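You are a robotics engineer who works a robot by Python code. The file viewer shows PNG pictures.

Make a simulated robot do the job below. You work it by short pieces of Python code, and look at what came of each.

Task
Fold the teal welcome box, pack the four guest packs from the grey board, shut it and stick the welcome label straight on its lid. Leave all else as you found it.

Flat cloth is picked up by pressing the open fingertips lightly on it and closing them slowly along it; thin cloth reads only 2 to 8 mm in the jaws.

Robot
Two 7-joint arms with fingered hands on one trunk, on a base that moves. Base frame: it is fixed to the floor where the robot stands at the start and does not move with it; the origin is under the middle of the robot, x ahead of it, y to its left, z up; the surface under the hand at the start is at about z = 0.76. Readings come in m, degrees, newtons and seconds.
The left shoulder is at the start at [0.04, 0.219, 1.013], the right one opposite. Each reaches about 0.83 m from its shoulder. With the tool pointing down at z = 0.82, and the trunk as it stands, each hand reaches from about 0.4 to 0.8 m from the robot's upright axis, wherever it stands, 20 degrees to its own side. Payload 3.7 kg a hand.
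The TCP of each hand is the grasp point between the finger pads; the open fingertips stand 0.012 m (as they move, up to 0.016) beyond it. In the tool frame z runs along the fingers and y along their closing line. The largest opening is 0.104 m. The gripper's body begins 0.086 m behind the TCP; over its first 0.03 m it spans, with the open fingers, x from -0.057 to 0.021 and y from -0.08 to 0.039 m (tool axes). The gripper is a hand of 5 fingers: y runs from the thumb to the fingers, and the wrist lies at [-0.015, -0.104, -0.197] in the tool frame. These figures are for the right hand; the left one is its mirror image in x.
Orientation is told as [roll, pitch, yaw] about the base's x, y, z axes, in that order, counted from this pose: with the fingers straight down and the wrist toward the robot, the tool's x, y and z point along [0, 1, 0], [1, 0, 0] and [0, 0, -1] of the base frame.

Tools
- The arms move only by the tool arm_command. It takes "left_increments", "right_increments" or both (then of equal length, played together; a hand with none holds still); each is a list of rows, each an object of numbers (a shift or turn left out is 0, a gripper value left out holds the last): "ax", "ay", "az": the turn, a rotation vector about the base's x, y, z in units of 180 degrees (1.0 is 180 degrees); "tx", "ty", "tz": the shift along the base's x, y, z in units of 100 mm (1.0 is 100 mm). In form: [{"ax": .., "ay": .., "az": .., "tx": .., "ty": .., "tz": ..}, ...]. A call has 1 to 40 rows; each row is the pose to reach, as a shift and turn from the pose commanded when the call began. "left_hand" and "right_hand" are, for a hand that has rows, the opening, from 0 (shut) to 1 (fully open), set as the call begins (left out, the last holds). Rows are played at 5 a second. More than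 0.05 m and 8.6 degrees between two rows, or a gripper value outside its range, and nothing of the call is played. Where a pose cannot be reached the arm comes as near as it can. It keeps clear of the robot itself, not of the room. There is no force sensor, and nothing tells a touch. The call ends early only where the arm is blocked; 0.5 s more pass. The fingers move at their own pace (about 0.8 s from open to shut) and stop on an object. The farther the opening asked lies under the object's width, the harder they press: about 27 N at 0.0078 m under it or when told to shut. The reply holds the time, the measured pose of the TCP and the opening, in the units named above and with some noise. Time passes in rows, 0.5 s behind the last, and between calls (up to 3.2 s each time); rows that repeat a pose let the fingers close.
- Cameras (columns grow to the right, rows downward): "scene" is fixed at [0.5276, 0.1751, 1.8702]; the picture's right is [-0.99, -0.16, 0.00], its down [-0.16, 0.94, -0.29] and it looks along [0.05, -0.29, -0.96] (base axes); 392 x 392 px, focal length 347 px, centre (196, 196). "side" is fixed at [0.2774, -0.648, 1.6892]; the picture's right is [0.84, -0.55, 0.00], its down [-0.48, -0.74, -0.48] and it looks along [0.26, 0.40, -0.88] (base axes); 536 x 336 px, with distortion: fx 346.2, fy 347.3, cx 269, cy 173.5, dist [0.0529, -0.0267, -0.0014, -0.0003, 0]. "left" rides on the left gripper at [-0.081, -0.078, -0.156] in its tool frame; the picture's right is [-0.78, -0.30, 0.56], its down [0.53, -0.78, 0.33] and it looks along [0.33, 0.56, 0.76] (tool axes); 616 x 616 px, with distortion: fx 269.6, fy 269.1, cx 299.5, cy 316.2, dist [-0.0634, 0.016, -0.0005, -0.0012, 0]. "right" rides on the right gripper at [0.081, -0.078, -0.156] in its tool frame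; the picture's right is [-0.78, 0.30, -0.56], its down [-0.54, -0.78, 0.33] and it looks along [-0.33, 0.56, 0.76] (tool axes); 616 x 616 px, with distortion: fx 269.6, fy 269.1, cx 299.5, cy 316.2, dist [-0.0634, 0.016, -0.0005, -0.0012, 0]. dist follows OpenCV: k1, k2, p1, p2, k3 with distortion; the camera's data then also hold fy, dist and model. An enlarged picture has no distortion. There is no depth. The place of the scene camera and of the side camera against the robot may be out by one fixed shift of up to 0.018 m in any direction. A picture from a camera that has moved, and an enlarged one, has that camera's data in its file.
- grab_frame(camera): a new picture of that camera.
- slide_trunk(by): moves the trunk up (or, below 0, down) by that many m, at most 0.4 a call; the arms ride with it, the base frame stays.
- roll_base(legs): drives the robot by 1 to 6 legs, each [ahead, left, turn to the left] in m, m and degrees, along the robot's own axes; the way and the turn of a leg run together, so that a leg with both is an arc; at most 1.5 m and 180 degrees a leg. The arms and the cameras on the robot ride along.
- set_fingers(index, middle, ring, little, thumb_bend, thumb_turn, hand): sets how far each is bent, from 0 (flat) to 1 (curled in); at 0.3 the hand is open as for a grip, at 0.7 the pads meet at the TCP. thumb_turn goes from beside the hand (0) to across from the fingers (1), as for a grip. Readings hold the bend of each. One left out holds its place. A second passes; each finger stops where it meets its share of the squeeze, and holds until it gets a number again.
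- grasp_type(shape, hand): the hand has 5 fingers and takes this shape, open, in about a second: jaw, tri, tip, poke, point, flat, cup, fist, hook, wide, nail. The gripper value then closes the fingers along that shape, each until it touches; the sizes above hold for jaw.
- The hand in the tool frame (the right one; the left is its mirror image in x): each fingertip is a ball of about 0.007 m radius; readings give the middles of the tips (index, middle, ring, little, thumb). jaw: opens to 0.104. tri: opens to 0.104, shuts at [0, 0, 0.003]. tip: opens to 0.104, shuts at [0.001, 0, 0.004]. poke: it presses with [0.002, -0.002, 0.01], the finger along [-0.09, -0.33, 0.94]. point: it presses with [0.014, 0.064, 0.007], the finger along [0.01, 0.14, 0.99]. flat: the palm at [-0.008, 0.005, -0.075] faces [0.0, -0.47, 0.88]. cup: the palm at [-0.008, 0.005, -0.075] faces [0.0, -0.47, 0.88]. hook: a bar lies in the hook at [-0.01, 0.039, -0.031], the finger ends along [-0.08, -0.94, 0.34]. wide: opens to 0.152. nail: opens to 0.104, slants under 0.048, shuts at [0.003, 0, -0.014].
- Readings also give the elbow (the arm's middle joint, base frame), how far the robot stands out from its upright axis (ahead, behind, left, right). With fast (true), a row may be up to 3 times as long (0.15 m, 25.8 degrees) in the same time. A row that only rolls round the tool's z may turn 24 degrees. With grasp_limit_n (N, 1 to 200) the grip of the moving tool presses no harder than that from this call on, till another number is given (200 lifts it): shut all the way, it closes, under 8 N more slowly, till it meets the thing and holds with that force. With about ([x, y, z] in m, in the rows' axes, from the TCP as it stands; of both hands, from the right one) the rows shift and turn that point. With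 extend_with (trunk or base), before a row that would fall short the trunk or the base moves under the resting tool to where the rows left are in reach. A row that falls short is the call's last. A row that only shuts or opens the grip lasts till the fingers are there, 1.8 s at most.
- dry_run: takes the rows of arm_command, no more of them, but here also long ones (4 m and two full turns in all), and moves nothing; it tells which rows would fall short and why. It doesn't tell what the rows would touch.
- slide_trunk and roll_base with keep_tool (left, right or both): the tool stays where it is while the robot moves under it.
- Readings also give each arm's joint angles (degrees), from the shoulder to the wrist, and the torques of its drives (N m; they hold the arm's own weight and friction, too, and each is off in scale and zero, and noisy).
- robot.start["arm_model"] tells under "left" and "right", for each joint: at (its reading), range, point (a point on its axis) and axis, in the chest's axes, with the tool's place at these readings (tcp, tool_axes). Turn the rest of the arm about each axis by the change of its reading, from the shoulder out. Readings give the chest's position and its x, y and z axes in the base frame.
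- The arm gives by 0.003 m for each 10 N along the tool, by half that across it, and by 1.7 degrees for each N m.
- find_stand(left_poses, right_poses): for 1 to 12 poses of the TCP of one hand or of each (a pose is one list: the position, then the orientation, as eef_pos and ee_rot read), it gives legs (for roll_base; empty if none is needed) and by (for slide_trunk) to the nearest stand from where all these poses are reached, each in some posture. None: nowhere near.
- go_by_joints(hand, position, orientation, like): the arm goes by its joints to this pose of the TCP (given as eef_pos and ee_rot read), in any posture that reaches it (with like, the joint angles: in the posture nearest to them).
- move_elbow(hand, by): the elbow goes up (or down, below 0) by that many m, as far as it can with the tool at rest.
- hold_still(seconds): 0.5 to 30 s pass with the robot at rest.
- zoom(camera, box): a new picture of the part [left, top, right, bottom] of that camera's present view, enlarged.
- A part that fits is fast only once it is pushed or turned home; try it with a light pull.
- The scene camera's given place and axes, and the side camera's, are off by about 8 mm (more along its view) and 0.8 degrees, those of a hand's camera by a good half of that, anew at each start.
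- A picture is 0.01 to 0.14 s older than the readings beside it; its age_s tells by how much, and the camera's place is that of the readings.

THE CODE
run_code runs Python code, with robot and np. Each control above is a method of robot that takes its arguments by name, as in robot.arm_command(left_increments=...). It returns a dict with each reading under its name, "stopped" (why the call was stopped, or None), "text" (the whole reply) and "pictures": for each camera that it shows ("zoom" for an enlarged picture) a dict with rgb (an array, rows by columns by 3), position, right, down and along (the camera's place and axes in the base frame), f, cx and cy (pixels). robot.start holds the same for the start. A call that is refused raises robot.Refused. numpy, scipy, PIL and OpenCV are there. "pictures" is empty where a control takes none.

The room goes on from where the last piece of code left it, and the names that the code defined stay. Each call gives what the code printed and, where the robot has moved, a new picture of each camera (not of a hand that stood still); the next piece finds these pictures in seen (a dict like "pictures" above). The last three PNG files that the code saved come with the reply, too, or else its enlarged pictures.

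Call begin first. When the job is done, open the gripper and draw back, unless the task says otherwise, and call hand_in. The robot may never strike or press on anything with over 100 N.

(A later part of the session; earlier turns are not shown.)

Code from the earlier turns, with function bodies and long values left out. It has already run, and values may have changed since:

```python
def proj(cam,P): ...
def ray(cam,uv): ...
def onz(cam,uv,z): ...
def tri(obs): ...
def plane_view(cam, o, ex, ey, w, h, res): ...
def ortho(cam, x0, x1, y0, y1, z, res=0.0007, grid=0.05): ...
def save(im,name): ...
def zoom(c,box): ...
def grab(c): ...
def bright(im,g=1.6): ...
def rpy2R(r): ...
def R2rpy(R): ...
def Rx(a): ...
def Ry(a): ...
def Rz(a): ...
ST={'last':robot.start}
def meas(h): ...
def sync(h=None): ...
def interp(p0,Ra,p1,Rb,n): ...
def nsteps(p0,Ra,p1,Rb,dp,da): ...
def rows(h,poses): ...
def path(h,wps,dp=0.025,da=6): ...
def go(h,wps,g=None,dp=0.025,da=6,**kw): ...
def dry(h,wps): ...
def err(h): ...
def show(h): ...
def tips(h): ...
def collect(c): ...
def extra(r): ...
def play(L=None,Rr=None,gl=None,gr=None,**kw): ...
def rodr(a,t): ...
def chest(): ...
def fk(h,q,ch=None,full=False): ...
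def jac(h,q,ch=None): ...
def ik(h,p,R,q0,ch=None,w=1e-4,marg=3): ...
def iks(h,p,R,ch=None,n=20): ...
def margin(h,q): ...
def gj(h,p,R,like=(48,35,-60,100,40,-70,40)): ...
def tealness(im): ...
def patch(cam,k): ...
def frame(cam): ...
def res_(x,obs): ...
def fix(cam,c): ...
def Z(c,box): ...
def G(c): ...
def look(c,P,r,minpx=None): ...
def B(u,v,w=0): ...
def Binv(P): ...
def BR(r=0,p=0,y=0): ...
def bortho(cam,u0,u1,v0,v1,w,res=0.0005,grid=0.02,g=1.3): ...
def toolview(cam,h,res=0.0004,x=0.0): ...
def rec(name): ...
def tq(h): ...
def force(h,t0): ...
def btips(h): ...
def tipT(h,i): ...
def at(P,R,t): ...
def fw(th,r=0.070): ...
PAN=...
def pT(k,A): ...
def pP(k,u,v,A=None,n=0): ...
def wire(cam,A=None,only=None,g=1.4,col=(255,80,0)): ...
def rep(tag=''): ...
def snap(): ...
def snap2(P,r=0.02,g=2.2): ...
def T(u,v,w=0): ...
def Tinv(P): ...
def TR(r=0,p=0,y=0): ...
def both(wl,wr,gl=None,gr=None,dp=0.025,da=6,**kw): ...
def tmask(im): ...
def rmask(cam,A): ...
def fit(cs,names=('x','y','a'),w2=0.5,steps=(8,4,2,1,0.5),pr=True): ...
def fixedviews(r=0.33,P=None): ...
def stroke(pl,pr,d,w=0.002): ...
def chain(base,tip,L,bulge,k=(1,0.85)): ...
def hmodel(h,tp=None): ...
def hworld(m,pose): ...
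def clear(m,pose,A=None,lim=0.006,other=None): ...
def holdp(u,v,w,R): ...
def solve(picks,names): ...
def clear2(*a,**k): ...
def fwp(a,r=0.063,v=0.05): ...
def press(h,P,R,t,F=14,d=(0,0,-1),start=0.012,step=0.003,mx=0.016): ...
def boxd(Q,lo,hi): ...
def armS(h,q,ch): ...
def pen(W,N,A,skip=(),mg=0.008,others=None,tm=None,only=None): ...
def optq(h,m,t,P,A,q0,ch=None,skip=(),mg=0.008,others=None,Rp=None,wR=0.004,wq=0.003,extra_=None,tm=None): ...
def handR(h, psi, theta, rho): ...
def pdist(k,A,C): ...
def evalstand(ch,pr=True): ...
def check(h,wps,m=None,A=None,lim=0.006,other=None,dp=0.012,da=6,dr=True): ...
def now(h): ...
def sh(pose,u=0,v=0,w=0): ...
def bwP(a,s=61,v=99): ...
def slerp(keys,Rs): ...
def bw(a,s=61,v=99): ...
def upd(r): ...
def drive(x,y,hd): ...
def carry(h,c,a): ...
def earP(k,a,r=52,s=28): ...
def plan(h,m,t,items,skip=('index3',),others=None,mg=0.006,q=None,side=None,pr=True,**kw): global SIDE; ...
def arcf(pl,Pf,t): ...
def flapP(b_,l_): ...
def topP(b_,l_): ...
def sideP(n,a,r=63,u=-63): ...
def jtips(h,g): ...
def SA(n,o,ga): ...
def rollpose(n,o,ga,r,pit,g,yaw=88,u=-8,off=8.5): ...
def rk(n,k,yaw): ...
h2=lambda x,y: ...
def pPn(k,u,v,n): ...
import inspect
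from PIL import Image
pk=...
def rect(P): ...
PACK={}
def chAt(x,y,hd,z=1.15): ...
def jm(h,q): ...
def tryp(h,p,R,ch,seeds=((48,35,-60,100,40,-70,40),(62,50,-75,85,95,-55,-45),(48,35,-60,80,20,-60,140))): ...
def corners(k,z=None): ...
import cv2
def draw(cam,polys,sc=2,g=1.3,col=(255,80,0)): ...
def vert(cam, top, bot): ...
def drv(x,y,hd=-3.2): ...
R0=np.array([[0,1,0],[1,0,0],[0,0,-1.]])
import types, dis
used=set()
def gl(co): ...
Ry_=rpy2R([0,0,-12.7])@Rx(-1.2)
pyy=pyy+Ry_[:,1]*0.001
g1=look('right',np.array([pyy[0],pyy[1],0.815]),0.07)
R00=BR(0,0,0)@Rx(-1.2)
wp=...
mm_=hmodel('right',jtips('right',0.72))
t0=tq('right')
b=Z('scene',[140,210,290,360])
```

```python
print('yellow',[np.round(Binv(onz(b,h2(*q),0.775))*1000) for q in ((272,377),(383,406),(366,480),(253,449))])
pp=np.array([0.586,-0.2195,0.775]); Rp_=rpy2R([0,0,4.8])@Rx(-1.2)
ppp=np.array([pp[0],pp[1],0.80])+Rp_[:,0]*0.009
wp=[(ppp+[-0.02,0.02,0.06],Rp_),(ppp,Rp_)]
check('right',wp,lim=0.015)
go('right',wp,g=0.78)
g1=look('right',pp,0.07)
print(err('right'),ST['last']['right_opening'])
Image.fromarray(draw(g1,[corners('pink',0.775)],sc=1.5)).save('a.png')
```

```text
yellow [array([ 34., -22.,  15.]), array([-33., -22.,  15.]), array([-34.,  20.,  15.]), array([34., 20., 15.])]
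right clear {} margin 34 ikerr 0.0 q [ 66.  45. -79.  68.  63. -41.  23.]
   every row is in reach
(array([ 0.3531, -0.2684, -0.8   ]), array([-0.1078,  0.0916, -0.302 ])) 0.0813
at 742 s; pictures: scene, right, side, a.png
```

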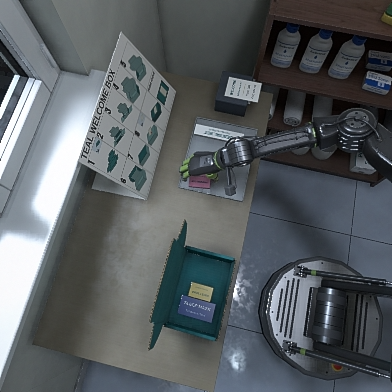

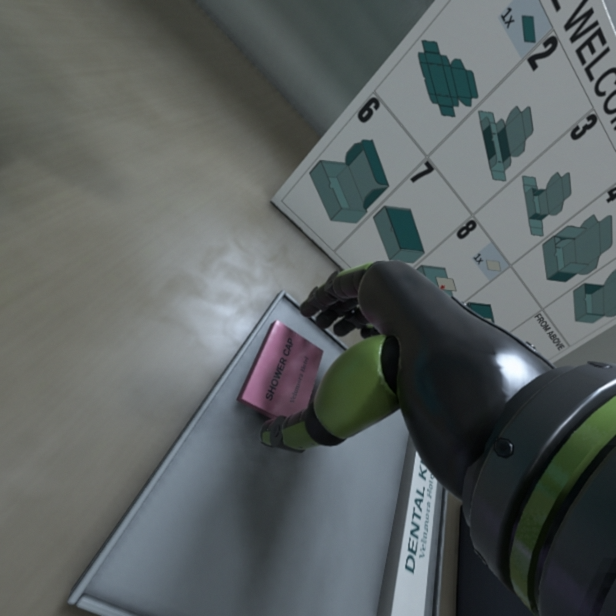

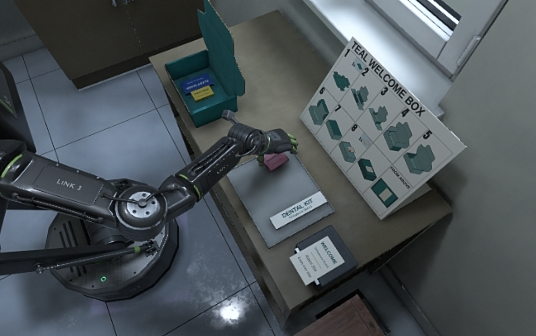

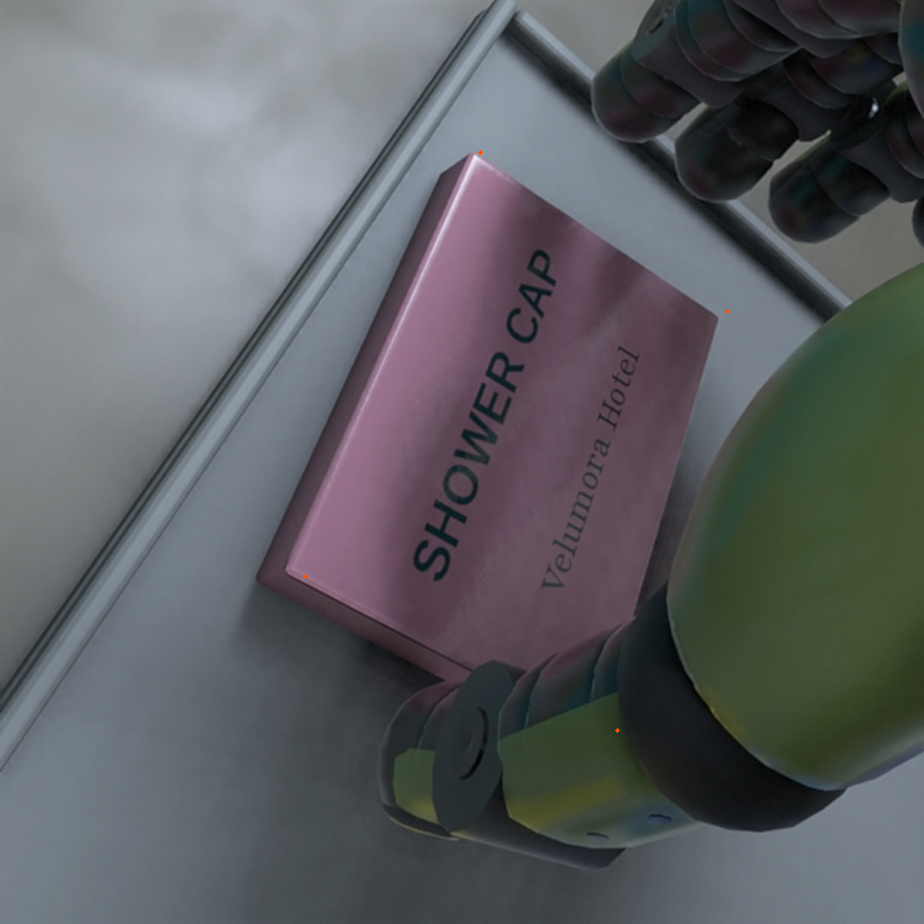

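```python
cc=[onz(g1,(np.array(q)+0.5)/1.5-0.5,0.776) for q in ((474,154),(719,318),(288,571))]
pp=(cc[1]+cc[2])/2; print(pp,np.degrees(np.arctan2(*(cc[0]-cc[2])[[1,0]])),vert(g1,cc[2],np.array([256,579])/1.5))
ppp=np.array([pp[0],pp[1],0.80])+Rp_[:,0]*0.009
go('right',[(np.array([ppp[0],ppp[1],0.786]),Rp_)],dp=0.006)
t0=tq('right')
go('right',[(np.array([ppp[0],ppp[1],0.7782]),Rp_)],dp=0.003)
print(ST['last']['right_eef_pos'],force('right',t0),ST['last']['right_opening'])
go('right',[(None,None)]*4,g=0.47,grasp_limit_n=8)
print(ST['last']['right_opening'],ST['last']['right_fingertips'])
go('right',[(np.array([ppp[0],ppp[1],0.79]),Rp_)],dp=0.004)
go('right',[(np.array([ppp[0],ppp[1],0.81]),Rp_)],dp=0.01)
print(ST['last']['right_opening'],ST['last']['right_fingertips'])
g1=look('right',np.array([ppp[0],ppp[1],0.805]),0.07)
Image.fromarray(draw(g1,[],sc=1.3)).save('a.png')
```

```text
[ 0.5855 -0.2186  0.776 ] 4.23786679128885 (np.float64(0.7654), np.float64(0.9480387810429599))
[0.5845, -0.2092, 0.7792] [ 0.737  -0.22    0.1215] 0.0813
0.0646 [[0.0056, 0.0391, 0.0044], [-0.0116, 0.0392, 0.0042], [-0.0267, 0.0393, 0.0005], [-0.043, 0.035, -0.0122], [-0.0002, -0.0419, 0.003]]
0.0646 [[0.0056, 0.0391, 0.0044], [-0.0116, 0.0392, 0.0042], [-0.0267, 0.0393, 0.0005], [-0.043, 0.035, -0.0122], [-0.0002, -0.0419, 0.003]]
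at 747 s; pictures: scene, right, side, a.png
```

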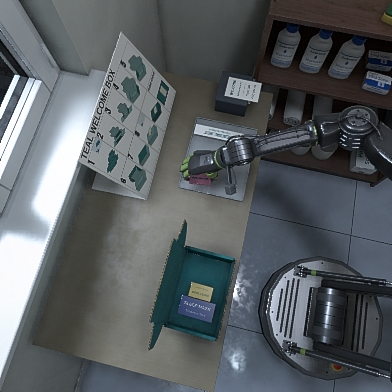

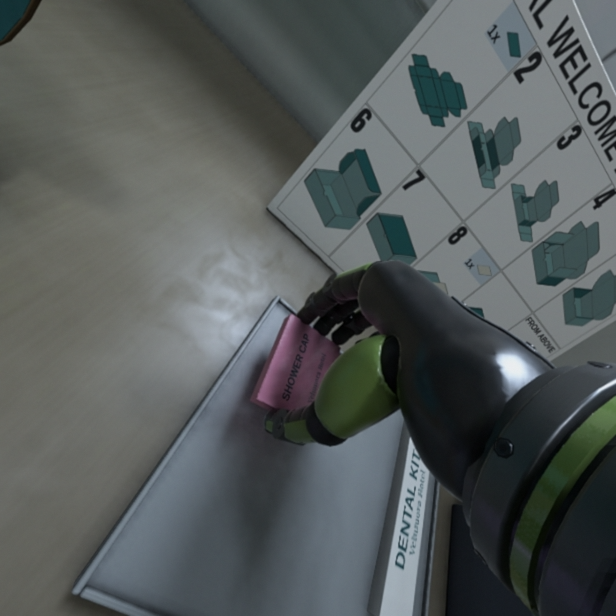

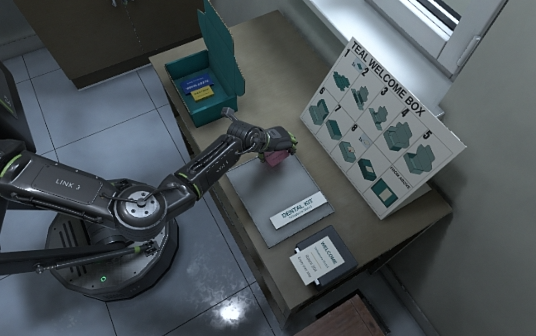

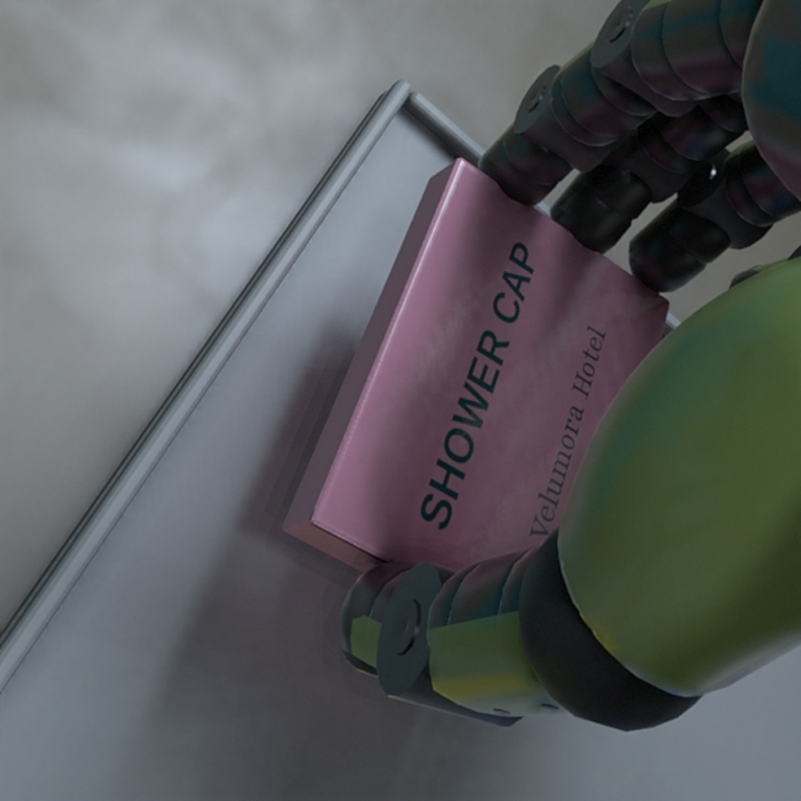

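```python
wp=[(np.array([ppp[0]-0.01,ppp[1],0.85]),Rp_),(B(-0.03,-0.2,0.115),R00),(B(-0.015,-0.06,0.115),R00),(B(0,-0.0425,0.095),R00),(B(0,-0.0425,0.035),R00)]
check('right',wp+[(B(0,-0.0425,0.016),R00)],hmodel('right',jtips('right',0.74)),other=now('left'),lim=0.015)
go('right',wp,dp=0.018,da=4)
t0=tq('right')
go('right',[(B(0,-0.0425,0.0155),R00)],dp=0.006)
print(Binv(np.array(ST['last']['right_eef_pos'])),force('right',t0),ST['last']['right_opening'])
go('right',[(None,None)]*2,g=0.74)
go('right',[(B(0,-0.0425,0.035),R00)],dp=0.008)
go('right',[(B(-0.002,-0.042,0.10),R00),(B(-0.03,-0.06,0.115),R00),(B(-0.05,-0.2,0.125),R00)],dp=0.025)
b=Z('scene',[140,210,290,360]); Image.fromarray(draw(b,[],sc=2)).save('b.png')
```

```text
right clear {'lid': ('middle1', 11.1, '40/42'), 'front': ('thumb2', 11.1, '42/42'), 'back': ('middle1', 10.3, '42/42'), 'iR': ('little1', 14.0, '42/42'), 'base': ('thumb3', 3.4, '42/42'), 'table': ('thumb3', 5.4, '42/42')} margin 31 ikerr 0.0 q [ 63.  14. -86.  82.  27. -72.  78.]
   every row is in reach
[ 0.0018 -0.0445  0.0155] [-2.6867 -2.0932  3.5836] 0.0646
at 759 s; pictures: scene, right, side, b.png
```

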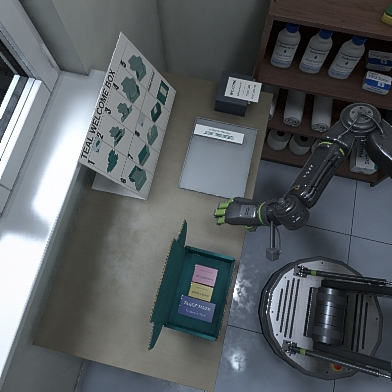

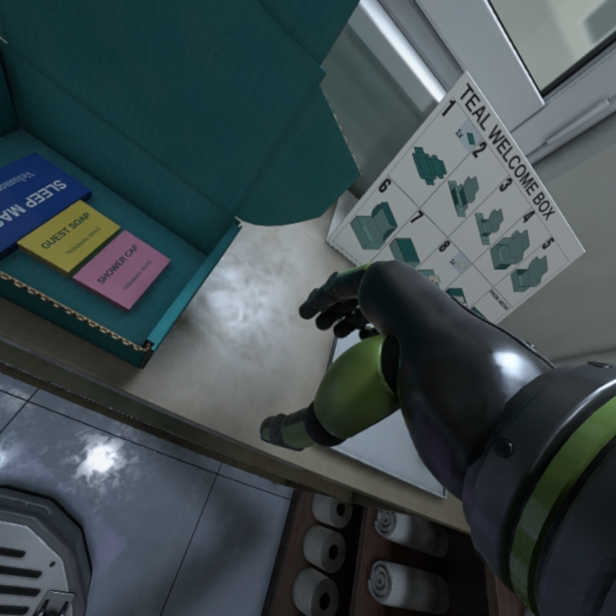

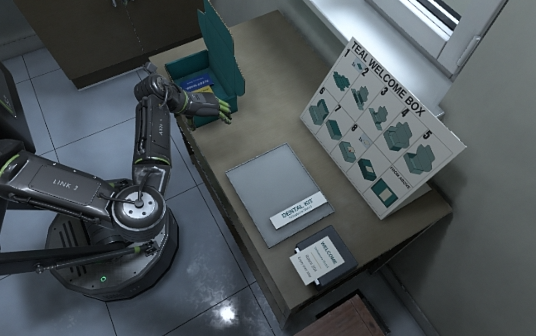

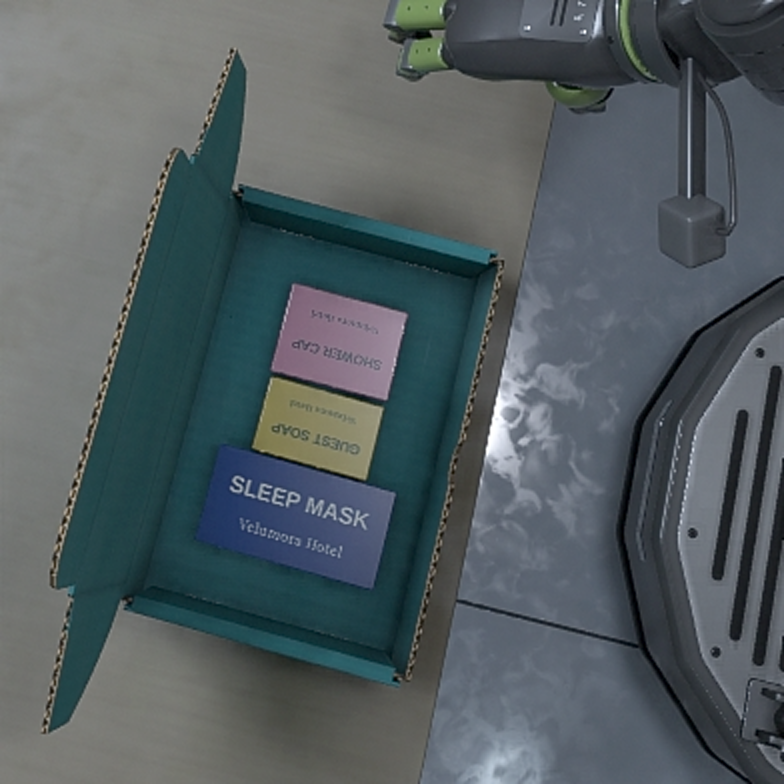

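```python
drv(-0.015,0.05)
pw=PACK['white']['c'].copy(); Rw=rpy2R([0,0,-93.1])@Rx(-1.2)
ppw=np.array([pw[0]-0.001,pw[1],0.81])+Rw[:,0]*0.003
wp=[(np.array([0.52,-0.30,0.89]),rpy2R([0,0,-50])),(ppw+[0,0,0.06],Rw),(ppw,Rw)]
check('right',wp+[(ppw-[0,0,0.03],Rw)],lim=0.03)
```

```text
[] [-0.0169, 0.0488, -3.2] [-0.0149, 0.0499, 1.1578]
right clear {'disp': ('middle1', 24.6, '32/32'), 'table': ('thumb3', 9.0, '32/32')} margin 15 ikerr 0.0 q [ 65.  30. -73.  47.  35. -89. 109.]
   every row is in reach
at 762 s; pictures: scene, right, left, side
```

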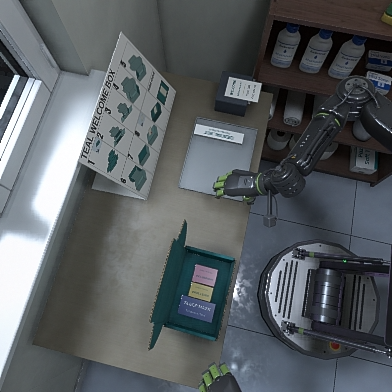

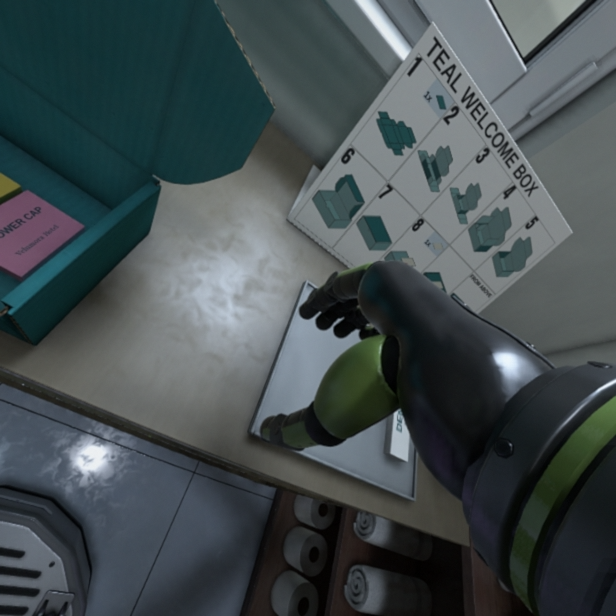

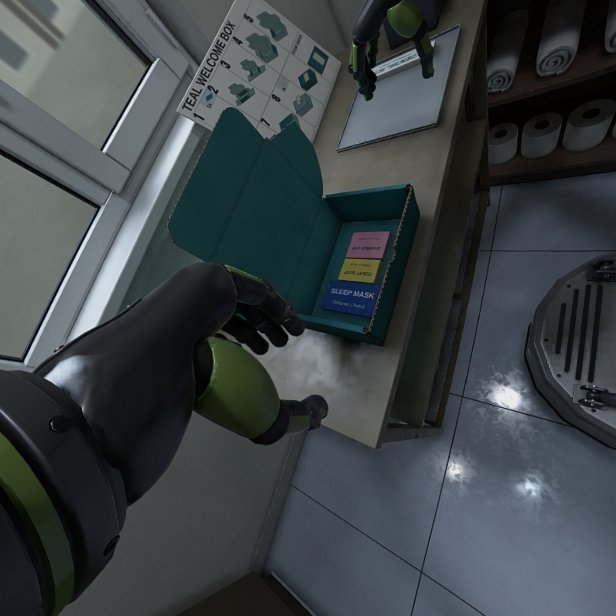

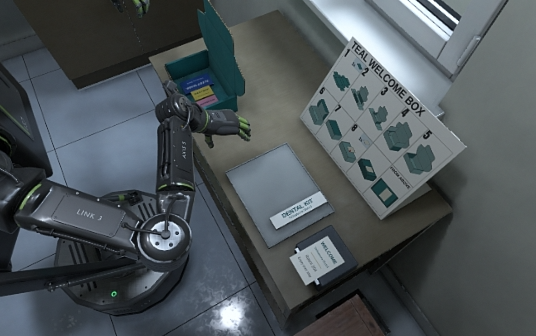

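```python
go('right',wp,g=0.5)
g1=look('right',pw,0.10)
print(err('right'),ST['last']['right_opening'],ST['last']['right_elbow'])
pT,RT=meas('right'); tp=np.array(ST['last']['right_fingertips'])
drop=[pT+RT@t_-[0,0,pT[2]-0.784] for t_ in tp[[0,1,2,4]]]
Image.fromarray(draw(g1,[corners('white',0.780),drop],sc=1.5)).save('a.png')
```

```text
(array([ 0.8191, -0.6799,  2.6   ]), array([ 0.1944, -0.1105,  0.1019])) 0.051 [0.2574, -0.3439, 1.0553]
at 766 s; pictures: scene, right, side, a.png
```

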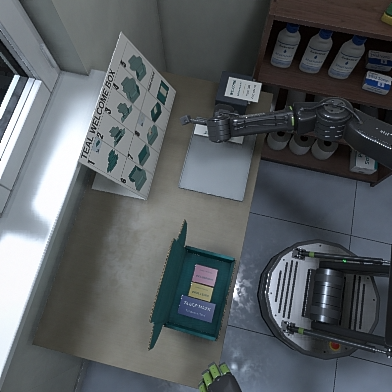

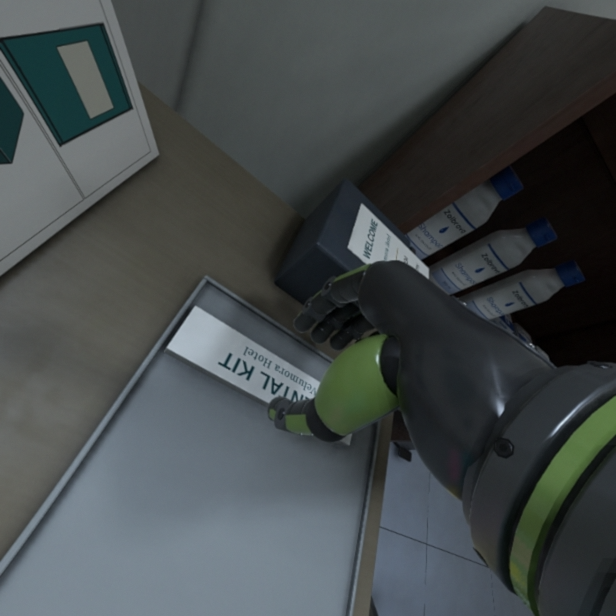

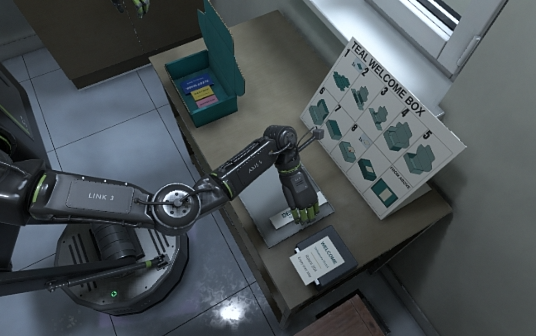

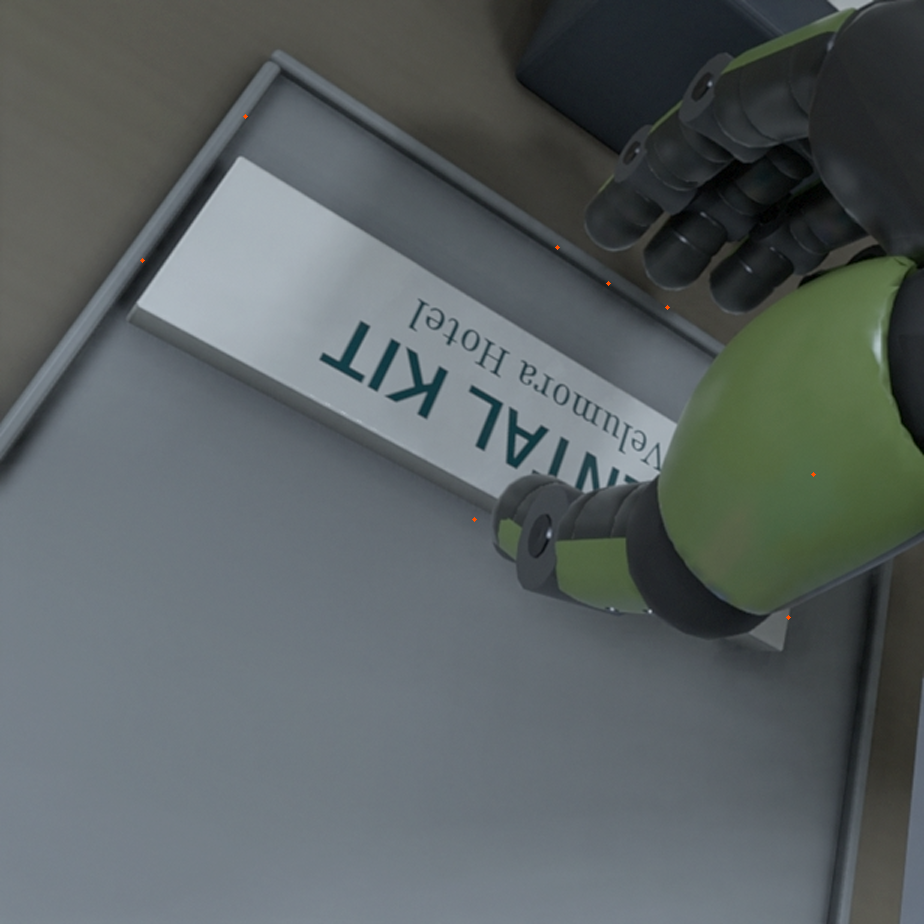

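```python
cc=[onz(g1,(np.array(q)+0.5)/1.5-0.5,0.780) for q in ((241,157),(135,305),(783,650))]
print(cc,(cc[0]+cc[2])/2,np.linalg.norm(cc[0]-cc[1]),np.linalg.norm(cc[1]-cc[2]),np.degrees(np.arctan2(*(cc[1]-cc[2])[[1,0]])))
print(corners('white'))
print('rim corner',onz(g1,np.array([277,55])/1.5,0.771))
W_=[pT+RT@t_ for t_ in tp]
d=look('side',pT,0.08); Image.fromarray(draw(d,[W_,corners('white',0.78)],sc=2)).save('a.png')
d2=look('scene',pT,0.10); Image.fromarray(draw(d2,[W_,corners('white',0.78)],sc=2)).save('b.png')
cardv=Z('right',[0,10,170,180]); Image.fromarray(draw(cardv,[],sc=1)).save('c.png')
print(ST['last']['right_eef_pos'],ST['last']['robot x, y, heading'],ST['last']['chest position'], g1['position'], pT+RT@np.array([0.081,-0.078,-0.156]))
```

```text
[array([ 0.6317, -0.4128,  0.78  ]), array([ 0.6343, -0.3756,  0.78  ]), array([ 0.4666, -0.3664,  0.78  ])] [ 0.5492 -0.3896  0.78  ] 0.037288145475876146 0.1679226427477723 -3.1570053966826874
[array([ 0.6352, -0.4218,  0.7794]), array([ 0.4644, -0.412 ,  0.7794]), array([ 0.4666, -0.3741,  0.7794]), array([ 0.6374, -0.3839,  0.7794])]
rim corner [ 0.6362 -0.445   0.771 ]
[0.5537, -0.3988, 0.8126] [-0.0169, 0.049, -3.2] [-0.0135, 0.0505, 1.1595] [ 0.637  -0.3179  0.9671] [ 0.6385 -0.3224  0.9674]
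at 766 s; pictures: a.png, b.png, c.png
```

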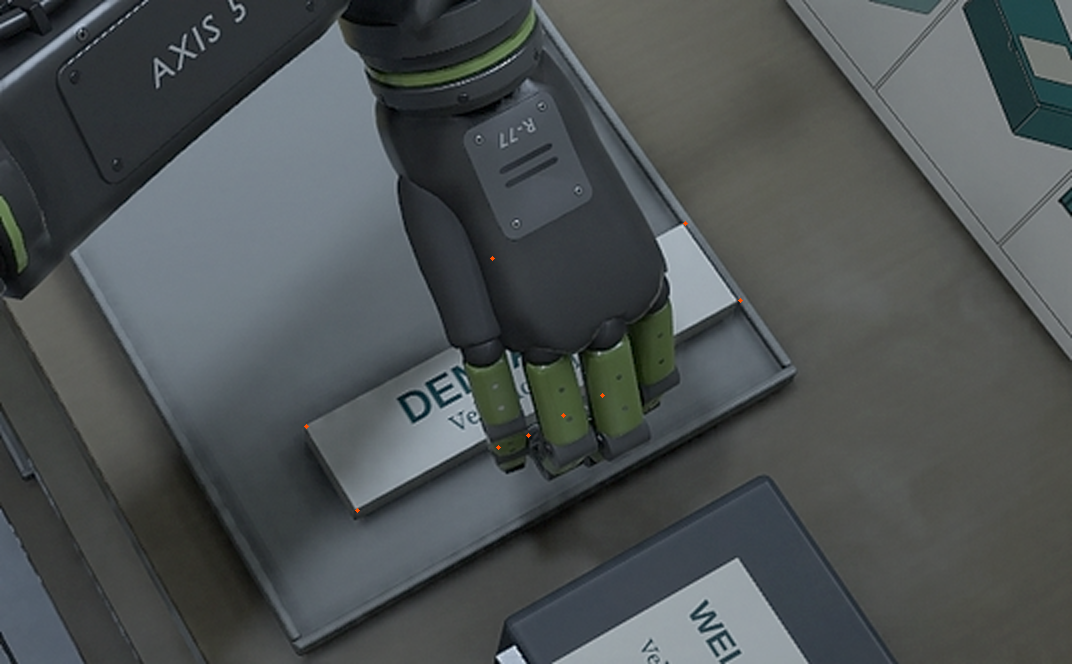

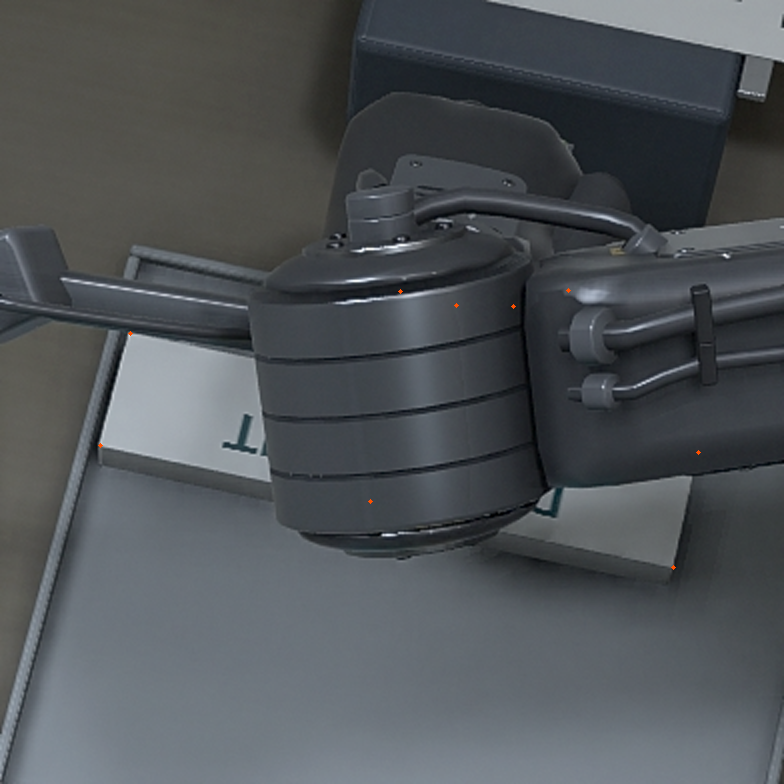

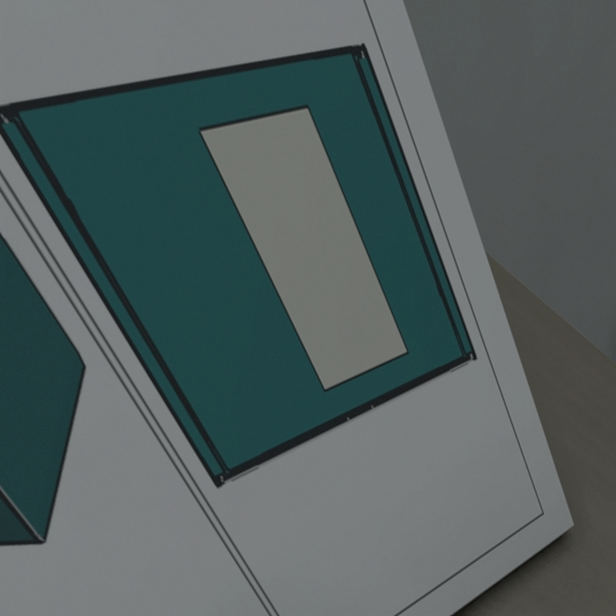

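```python
src=np.float32([[-6,106],[365,45],[476,357],[218,487]]); dst=np.float32([[-117,75],[117,75],[117,-75],[-117,-75]])
Hm=cv2.getPerspectiveTransform(src,dst)
print(cv2.perspectiveTransform(np.float32([[[199,130],[309,106],[408,352],[325,390],[360,412]]]),Hm))
pw=(cc[0]+cc[2])/2
ppw=np.array([pw[0]+0.001,pw[1],0.81])+Rw[:,0]*0.003
go('right',[(ppw,Rw),(np.array([ppw[0],ppw[1],0.787]),Rw)],dp=0.008)
g1=look('right',pw,0.09)
print(err('right'),ST['last']['right_eef_pos'])
pT,RT=meas('right'); tp=np.array(ST['last']['right_fingertips'])
drop=[pT+RT@t_-[0,0,pT[2]-0.784] for t_ in tp[[0,1,2,4]]]
Image.fromarray(draw(g1,[cc,drop],sc=1.5)).save('a.png')
```

```text
[[[-20.6908  56.1007]
  [ 57.2308  56.4041]
  [ 57.3817 -56.9823]
  [-18.6711 -56.6917]
  [ -0.7614 -73.4726]]]
(array([ 0.9116, -0.2269,  2.3   ]), array([ 0.1944, -0.1105,  0.1019])) [0.5541, -0.39, 0.7893]
at 768 s; pictures: scene, right, side, a.png
```

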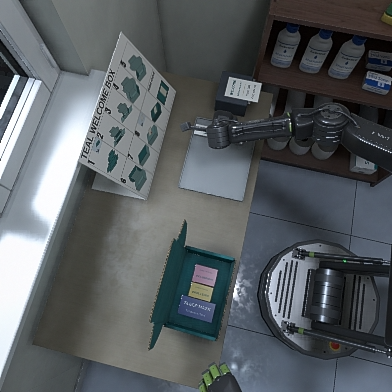

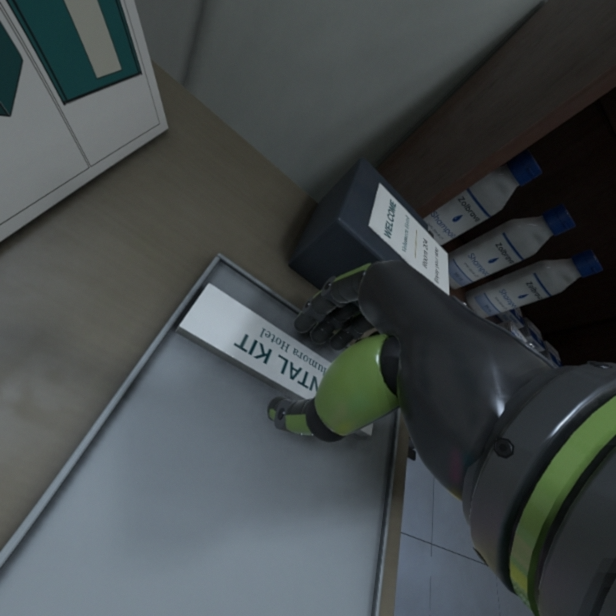

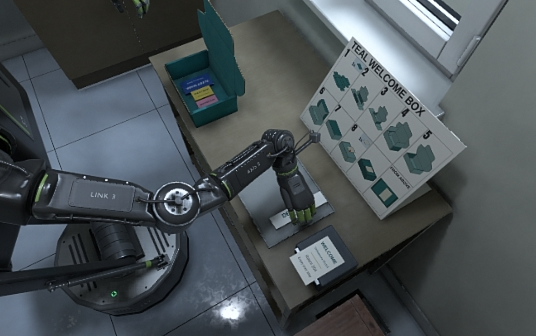

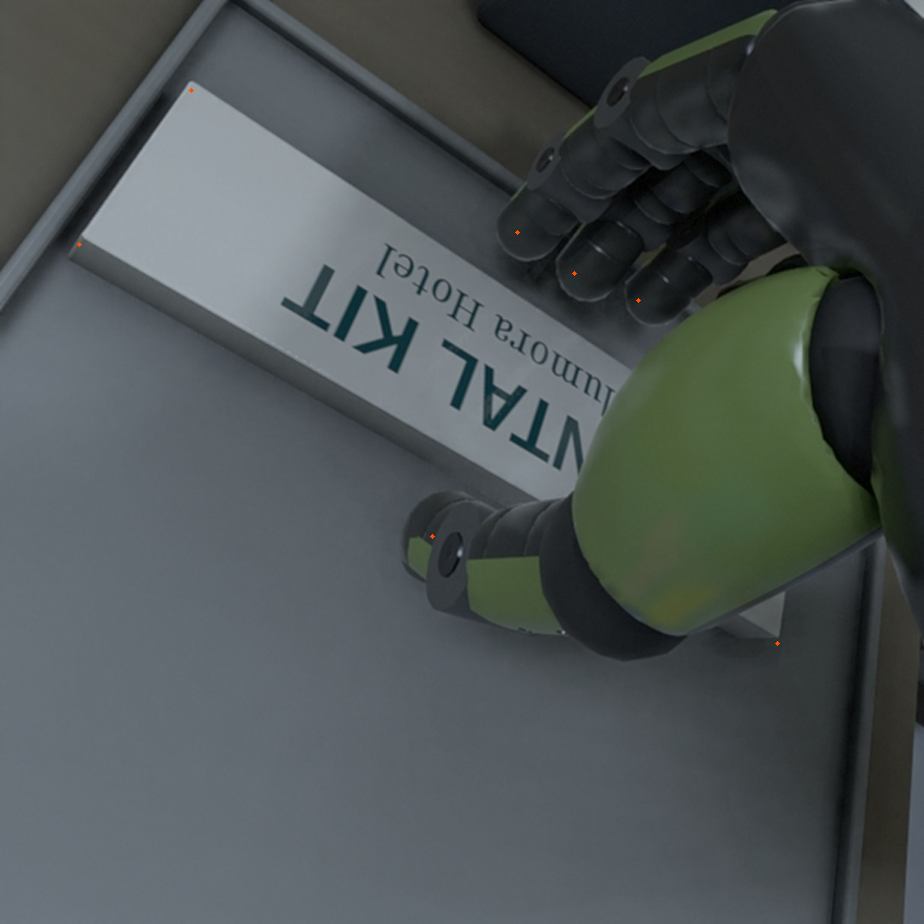

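```python
t0=tq('right')
go('right',[(np.array([ppw[0],ppw[1]-0.0005,0.777]),Rw)],dp=0.003)
print(ST['last']['right_eef_pos'],force('right',t0),ST['last']['right_opening'])
go('right',[(None,None)]*4,g=0.15,grasp_limit_n=12)
print(ST['last']['right_opening'],ST['last']['right_fingertips'])
go('right',[(np.array([ppw[0],ppw[1],0.79]),Rw)],dp=0.004)
go('right',[(np.array([ppw[0],ppw[1],0.815]),Rw)],dp=0.01)
print(ST['last']['right_opening'],ST['last']['right_fingertips'])
g1=look('right',np.array([ppw[0],ppw[1],0.81]),0.10)
Image.fromarray(draw(g1,[],sc=1.3)).save('a.png')
g2=look('left',np.array([ppw[0],ppw[1],0.81]),0.12)
Image.fromarray(draw(g2,[],sc=1.3)).save('b.png')
```

```text
[0.5542, -0.39, 0.7787] [ 0.0458 -0.627   2.7023] 0.0515
0.0306 [[0.0059, 0.0219, 0.004], [-0.0102, 0.0214, 0.0042], [-0.0283, 0.0207, -0.0002], [-0.0425, 0.0177, -0.0119], [0.0005, -0.0261, 0.0025]]
0.03 [[0.0059, 0.0219, 0.004], [-0.0102, 0.0214, 0.0042], [-0.0283, 0.0207, -0.0002], [-0.0425, 0.0177, -0.0119], [0.0004, -0.0262, 0.003]]
at 773 s; pictures: scene, right, side, a.png, b.png
```

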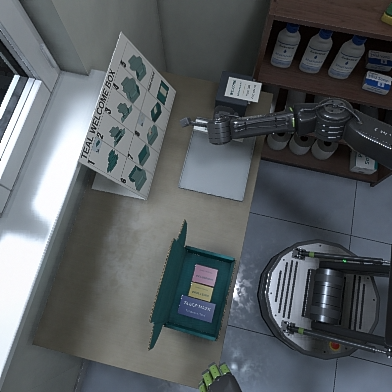

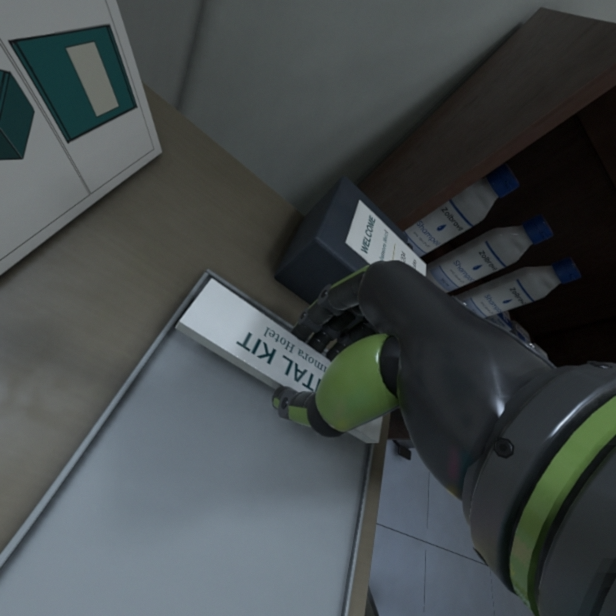

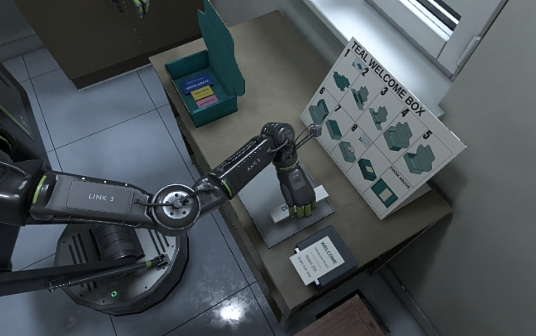

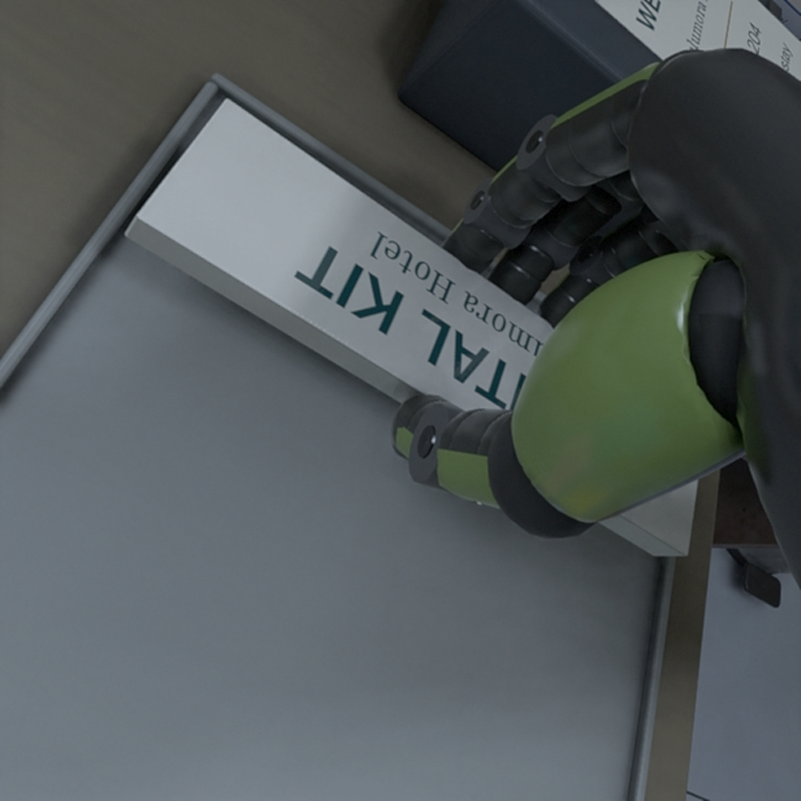

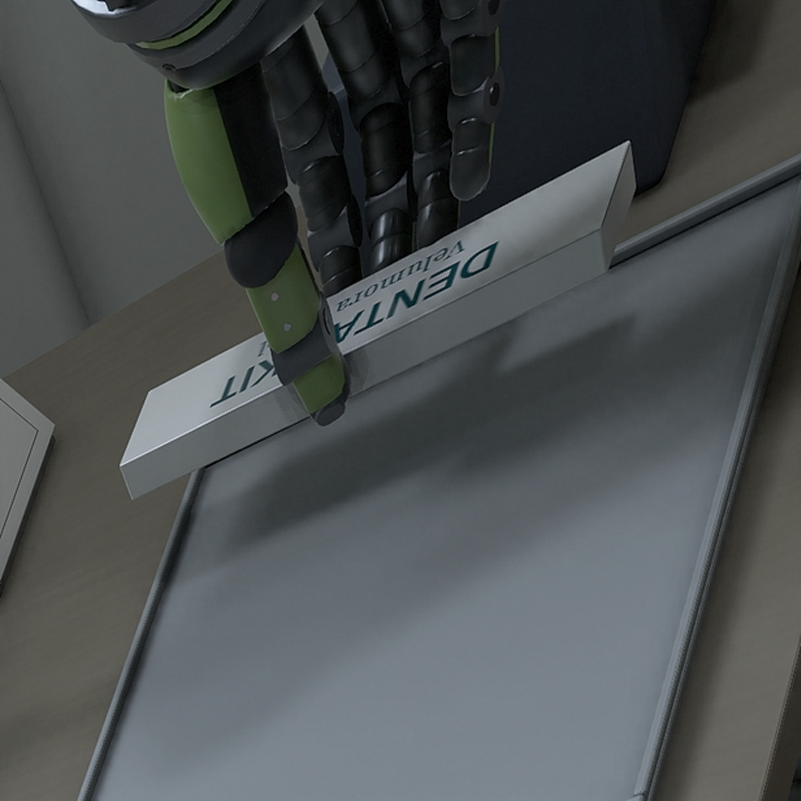

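```python
wp=[(np.array([ppw[0]-0.01,ppw[1]+0.01,0.875]),Rw),(np.array([0.51,-0.30,0.88]),rpy2R([0,0,-50])),(np.array([0.48,-0.19,0.88]),R00)]
check('right',wp,lim=0.02)
go('right',wp,dp=0.018,da=4)
drv(-0.03,0.15)
wp=[(B(-0.03,-0.10,0.12),R00),(B(-0.01,0.003,0.12),R00)]
check('right',wp,lim=0.02,other=now('left'))
go('right',wp,dp=0.02)
print(ST['last']['right_opening'])
g1=G('right'); save(wire(g1),'a')
g2=look('left',B(0,0,0.08),0.17); save(wire(g2),'b')
```

```text
Traceback (most recent call last):
  File "code135", line 2, in <module>
    check('right',wp,lim=0.02)
    ~~~~~^^^^^^^^^^^^^^^^^^^^^
  File "code51", line 7, in check
    W,N=hworld(m,(p,R)); W=np.vstack([W,AS]); N=np.r_[N,['arm']*len(AS)]; ds={k:pdist(k,A_,W[:,:3])-W[:,3] for k in PAN}
                                                                                ~~~~~^^^^^^^^^^^^^^
  File "code49", line 4, in pdist
    R,t=pT(k,A); Q=(((C-BOX['c'])@Rz(BOX['a']))-t)@R; poly=np.array(PAN[k][3])/1000; q=Q[:,:2]
        ~~^^^^^
TypeError: 'numpy.ndarray' object is not callable
at 773 s; pictures: none, as the robot has not moved
```

```python
def users(name):
    out=[]
    for n_,f_ in list(globals().items()):
        if isinstance(f_,types.FunctionType) and f_.__globals__ is globals():
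            used.clear(); gl(f_.__code__)
            if name in used: out.append(n_)
    return out
for n_ in ('pT','F','t0','RT','x0','keys'): print(n_,users(n_))
print([(i.opname,i.argrepr) for i in dis.get_instructions(pP.__code__) if i.opname not in('RESUME','PUSH_NULL','NOT_TAKEN')])
print([(i.opname,i.argrepr) for i in dis.get_instructions(pdist.__code__) if i.opname not in('RESUME','PUSH_NULL','NOT_TAKEN')][-40:])
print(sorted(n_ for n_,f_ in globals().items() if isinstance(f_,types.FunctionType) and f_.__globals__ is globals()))
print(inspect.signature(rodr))
```

```text
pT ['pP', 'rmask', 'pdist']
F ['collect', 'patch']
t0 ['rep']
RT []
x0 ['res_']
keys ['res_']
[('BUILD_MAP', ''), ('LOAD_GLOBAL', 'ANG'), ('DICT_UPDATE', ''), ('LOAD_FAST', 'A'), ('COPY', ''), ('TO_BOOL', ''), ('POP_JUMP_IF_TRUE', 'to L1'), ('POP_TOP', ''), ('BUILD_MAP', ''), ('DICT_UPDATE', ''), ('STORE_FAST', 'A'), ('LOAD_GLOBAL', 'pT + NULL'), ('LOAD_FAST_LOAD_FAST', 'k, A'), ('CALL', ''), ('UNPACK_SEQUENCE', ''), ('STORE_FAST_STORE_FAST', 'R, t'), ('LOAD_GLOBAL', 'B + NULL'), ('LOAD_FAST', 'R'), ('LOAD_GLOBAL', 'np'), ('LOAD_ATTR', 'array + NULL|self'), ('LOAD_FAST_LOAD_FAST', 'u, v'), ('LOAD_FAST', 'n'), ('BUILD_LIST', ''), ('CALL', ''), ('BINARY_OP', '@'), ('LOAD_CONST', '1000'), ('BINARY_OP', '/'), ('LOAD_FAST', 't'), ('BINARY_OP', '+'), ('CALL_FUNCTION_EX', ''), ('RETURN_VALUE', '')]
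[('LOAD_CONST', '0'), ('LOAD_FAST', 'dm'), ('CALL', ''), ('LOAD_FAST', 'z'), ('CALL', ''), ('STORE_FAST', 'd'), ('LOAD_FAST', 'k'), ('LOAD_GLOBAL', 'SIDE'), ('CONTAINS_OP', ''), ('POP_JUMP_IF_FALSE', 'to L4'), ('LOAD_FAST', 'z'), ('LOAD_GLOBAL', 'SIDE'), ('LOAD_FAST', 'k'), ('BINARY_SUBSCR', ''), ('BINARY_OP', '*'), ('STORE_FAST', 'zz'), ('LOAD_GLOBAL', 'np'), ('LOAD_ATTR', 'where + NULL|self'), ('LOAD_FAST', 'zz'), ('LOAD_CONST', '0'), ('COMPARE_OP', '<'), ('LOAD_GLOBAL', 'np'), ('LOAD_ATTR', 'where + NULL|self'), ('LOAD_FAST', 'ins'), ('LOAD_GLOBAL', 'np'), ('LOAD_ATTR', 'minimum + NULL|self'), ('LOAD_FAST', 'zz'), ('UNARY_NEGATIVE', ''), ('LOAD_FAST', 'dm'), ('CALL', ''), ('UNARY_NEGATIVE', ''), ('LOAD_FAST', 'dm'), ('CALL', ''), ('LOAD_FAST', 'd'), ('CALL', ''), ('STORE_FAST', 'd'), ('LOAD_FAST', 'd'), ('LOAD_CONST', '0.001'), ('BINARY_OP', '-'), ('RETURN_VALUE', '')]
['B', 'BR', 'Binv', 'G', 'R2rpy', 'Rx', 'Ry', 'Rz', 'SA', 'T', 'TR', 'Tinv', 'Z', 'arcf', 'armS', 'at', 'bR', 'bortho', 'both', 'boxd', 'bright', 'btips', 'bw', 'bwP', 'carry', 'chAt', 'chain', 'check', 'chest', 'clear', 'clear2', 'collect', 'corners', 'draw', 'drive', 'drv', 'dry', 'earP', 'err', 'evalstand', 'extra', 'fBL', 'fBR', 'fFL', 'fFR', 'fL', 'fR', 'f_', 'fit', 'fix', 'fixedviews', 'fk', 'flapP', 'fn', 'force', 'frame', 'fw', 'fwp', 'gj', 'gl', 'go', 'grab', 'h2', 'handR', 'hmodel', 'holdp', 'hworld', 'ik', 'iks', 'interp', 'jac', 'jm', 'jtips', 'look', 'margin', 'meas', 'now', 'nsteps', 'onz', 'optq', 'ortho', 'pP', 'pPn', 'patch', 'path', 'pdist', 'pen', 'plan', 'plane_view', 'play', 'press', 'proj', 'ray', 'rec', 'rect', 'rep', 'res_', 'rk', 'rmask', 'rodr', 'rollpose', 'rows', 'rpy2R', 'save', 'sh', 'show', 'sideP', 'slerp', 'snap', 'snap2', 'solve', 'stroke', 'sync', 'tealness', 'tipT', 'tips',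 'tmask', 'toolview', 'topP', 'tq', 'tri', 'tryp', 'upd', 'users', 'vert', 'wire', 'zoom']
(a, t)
at 773 s; pictures: none, as the robot has not moved
```

```python
def pT(k,A):
    par,h_,ax,_=PAN[k]
    if par is None: return np.eye(3),np.array([0,0,0.001])
    Rp,tp_=pT(par,A)
    R=rodr(np.array([ax[0],ax[1],0.]),np.radians(A[k])); hh=np.array([h_[0],h_[1],0.])/1000
    return Rp@R, Rp@(hh-R@hh)+tp_
solve(pk,['x','y','a'])
KEEP={n_:f_ for n_,f_ in globals().items() if isinstance(f_,types.FunctionType) and n_ not in('f_','fn')}
KEEP['R0']=R0.copy()
def guard():
    for n_,f_ in KEEP.items():
        if n_=='R0':
            if not np.allclose(globals()['R0'],f_): print('restore R0'); globals()['R0']=f_.copy()
        elif not callable(globals()[n_]): print('restore',n_); globals()[n_]=f_
wp=[(np.array([ppw[0]-0.01,ppw[1]+0.01,0.875]),Rw),(np.array([0.51,-0.30,0.88]),rpy2R([0,0,-50])),(np.array([0.48,-0.19,0.88]),R00)]
check('right',wp,lim=0.02)
go('right',wp,dp=0.018,da=4)
drv(-0.03,0.15)
wp=[(B(-0.03,-0.10,0.12),R00),(B(-0.01,0.003,0.12),R00)]
check('right',wp,lim=0.02,other=now('left'))
go('right',wp,dp=0.02)
print(ST['last']['right_opening'])
g1=G('right'); save(wire(g1),'a')
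g2=look('left',B(0,0,0.08),0.17); save(wire(g2),'b')
```

```text
box in T [-88.7  38.    0. ] rot -1.43 {} res mm [2.3 1.8 1.2 1.1 0.6 0.7]
right clear {} margin 10 ikerr 0.0 q [ 65.  54. -76. 113.  40. -72.  65.]
   every row is in reach
[] [-0.0299, 0.1559, -3.7] [-0.0269, 0.1544, 1.1549]
right clear {} margin 29 ikerr 0.0 q [ 71.  13. -80.  90.  34. -85.  76.]
   every row is in reach
0.0293
at 785 s; pictures: scene, right, left, side, a.png, b.png
```

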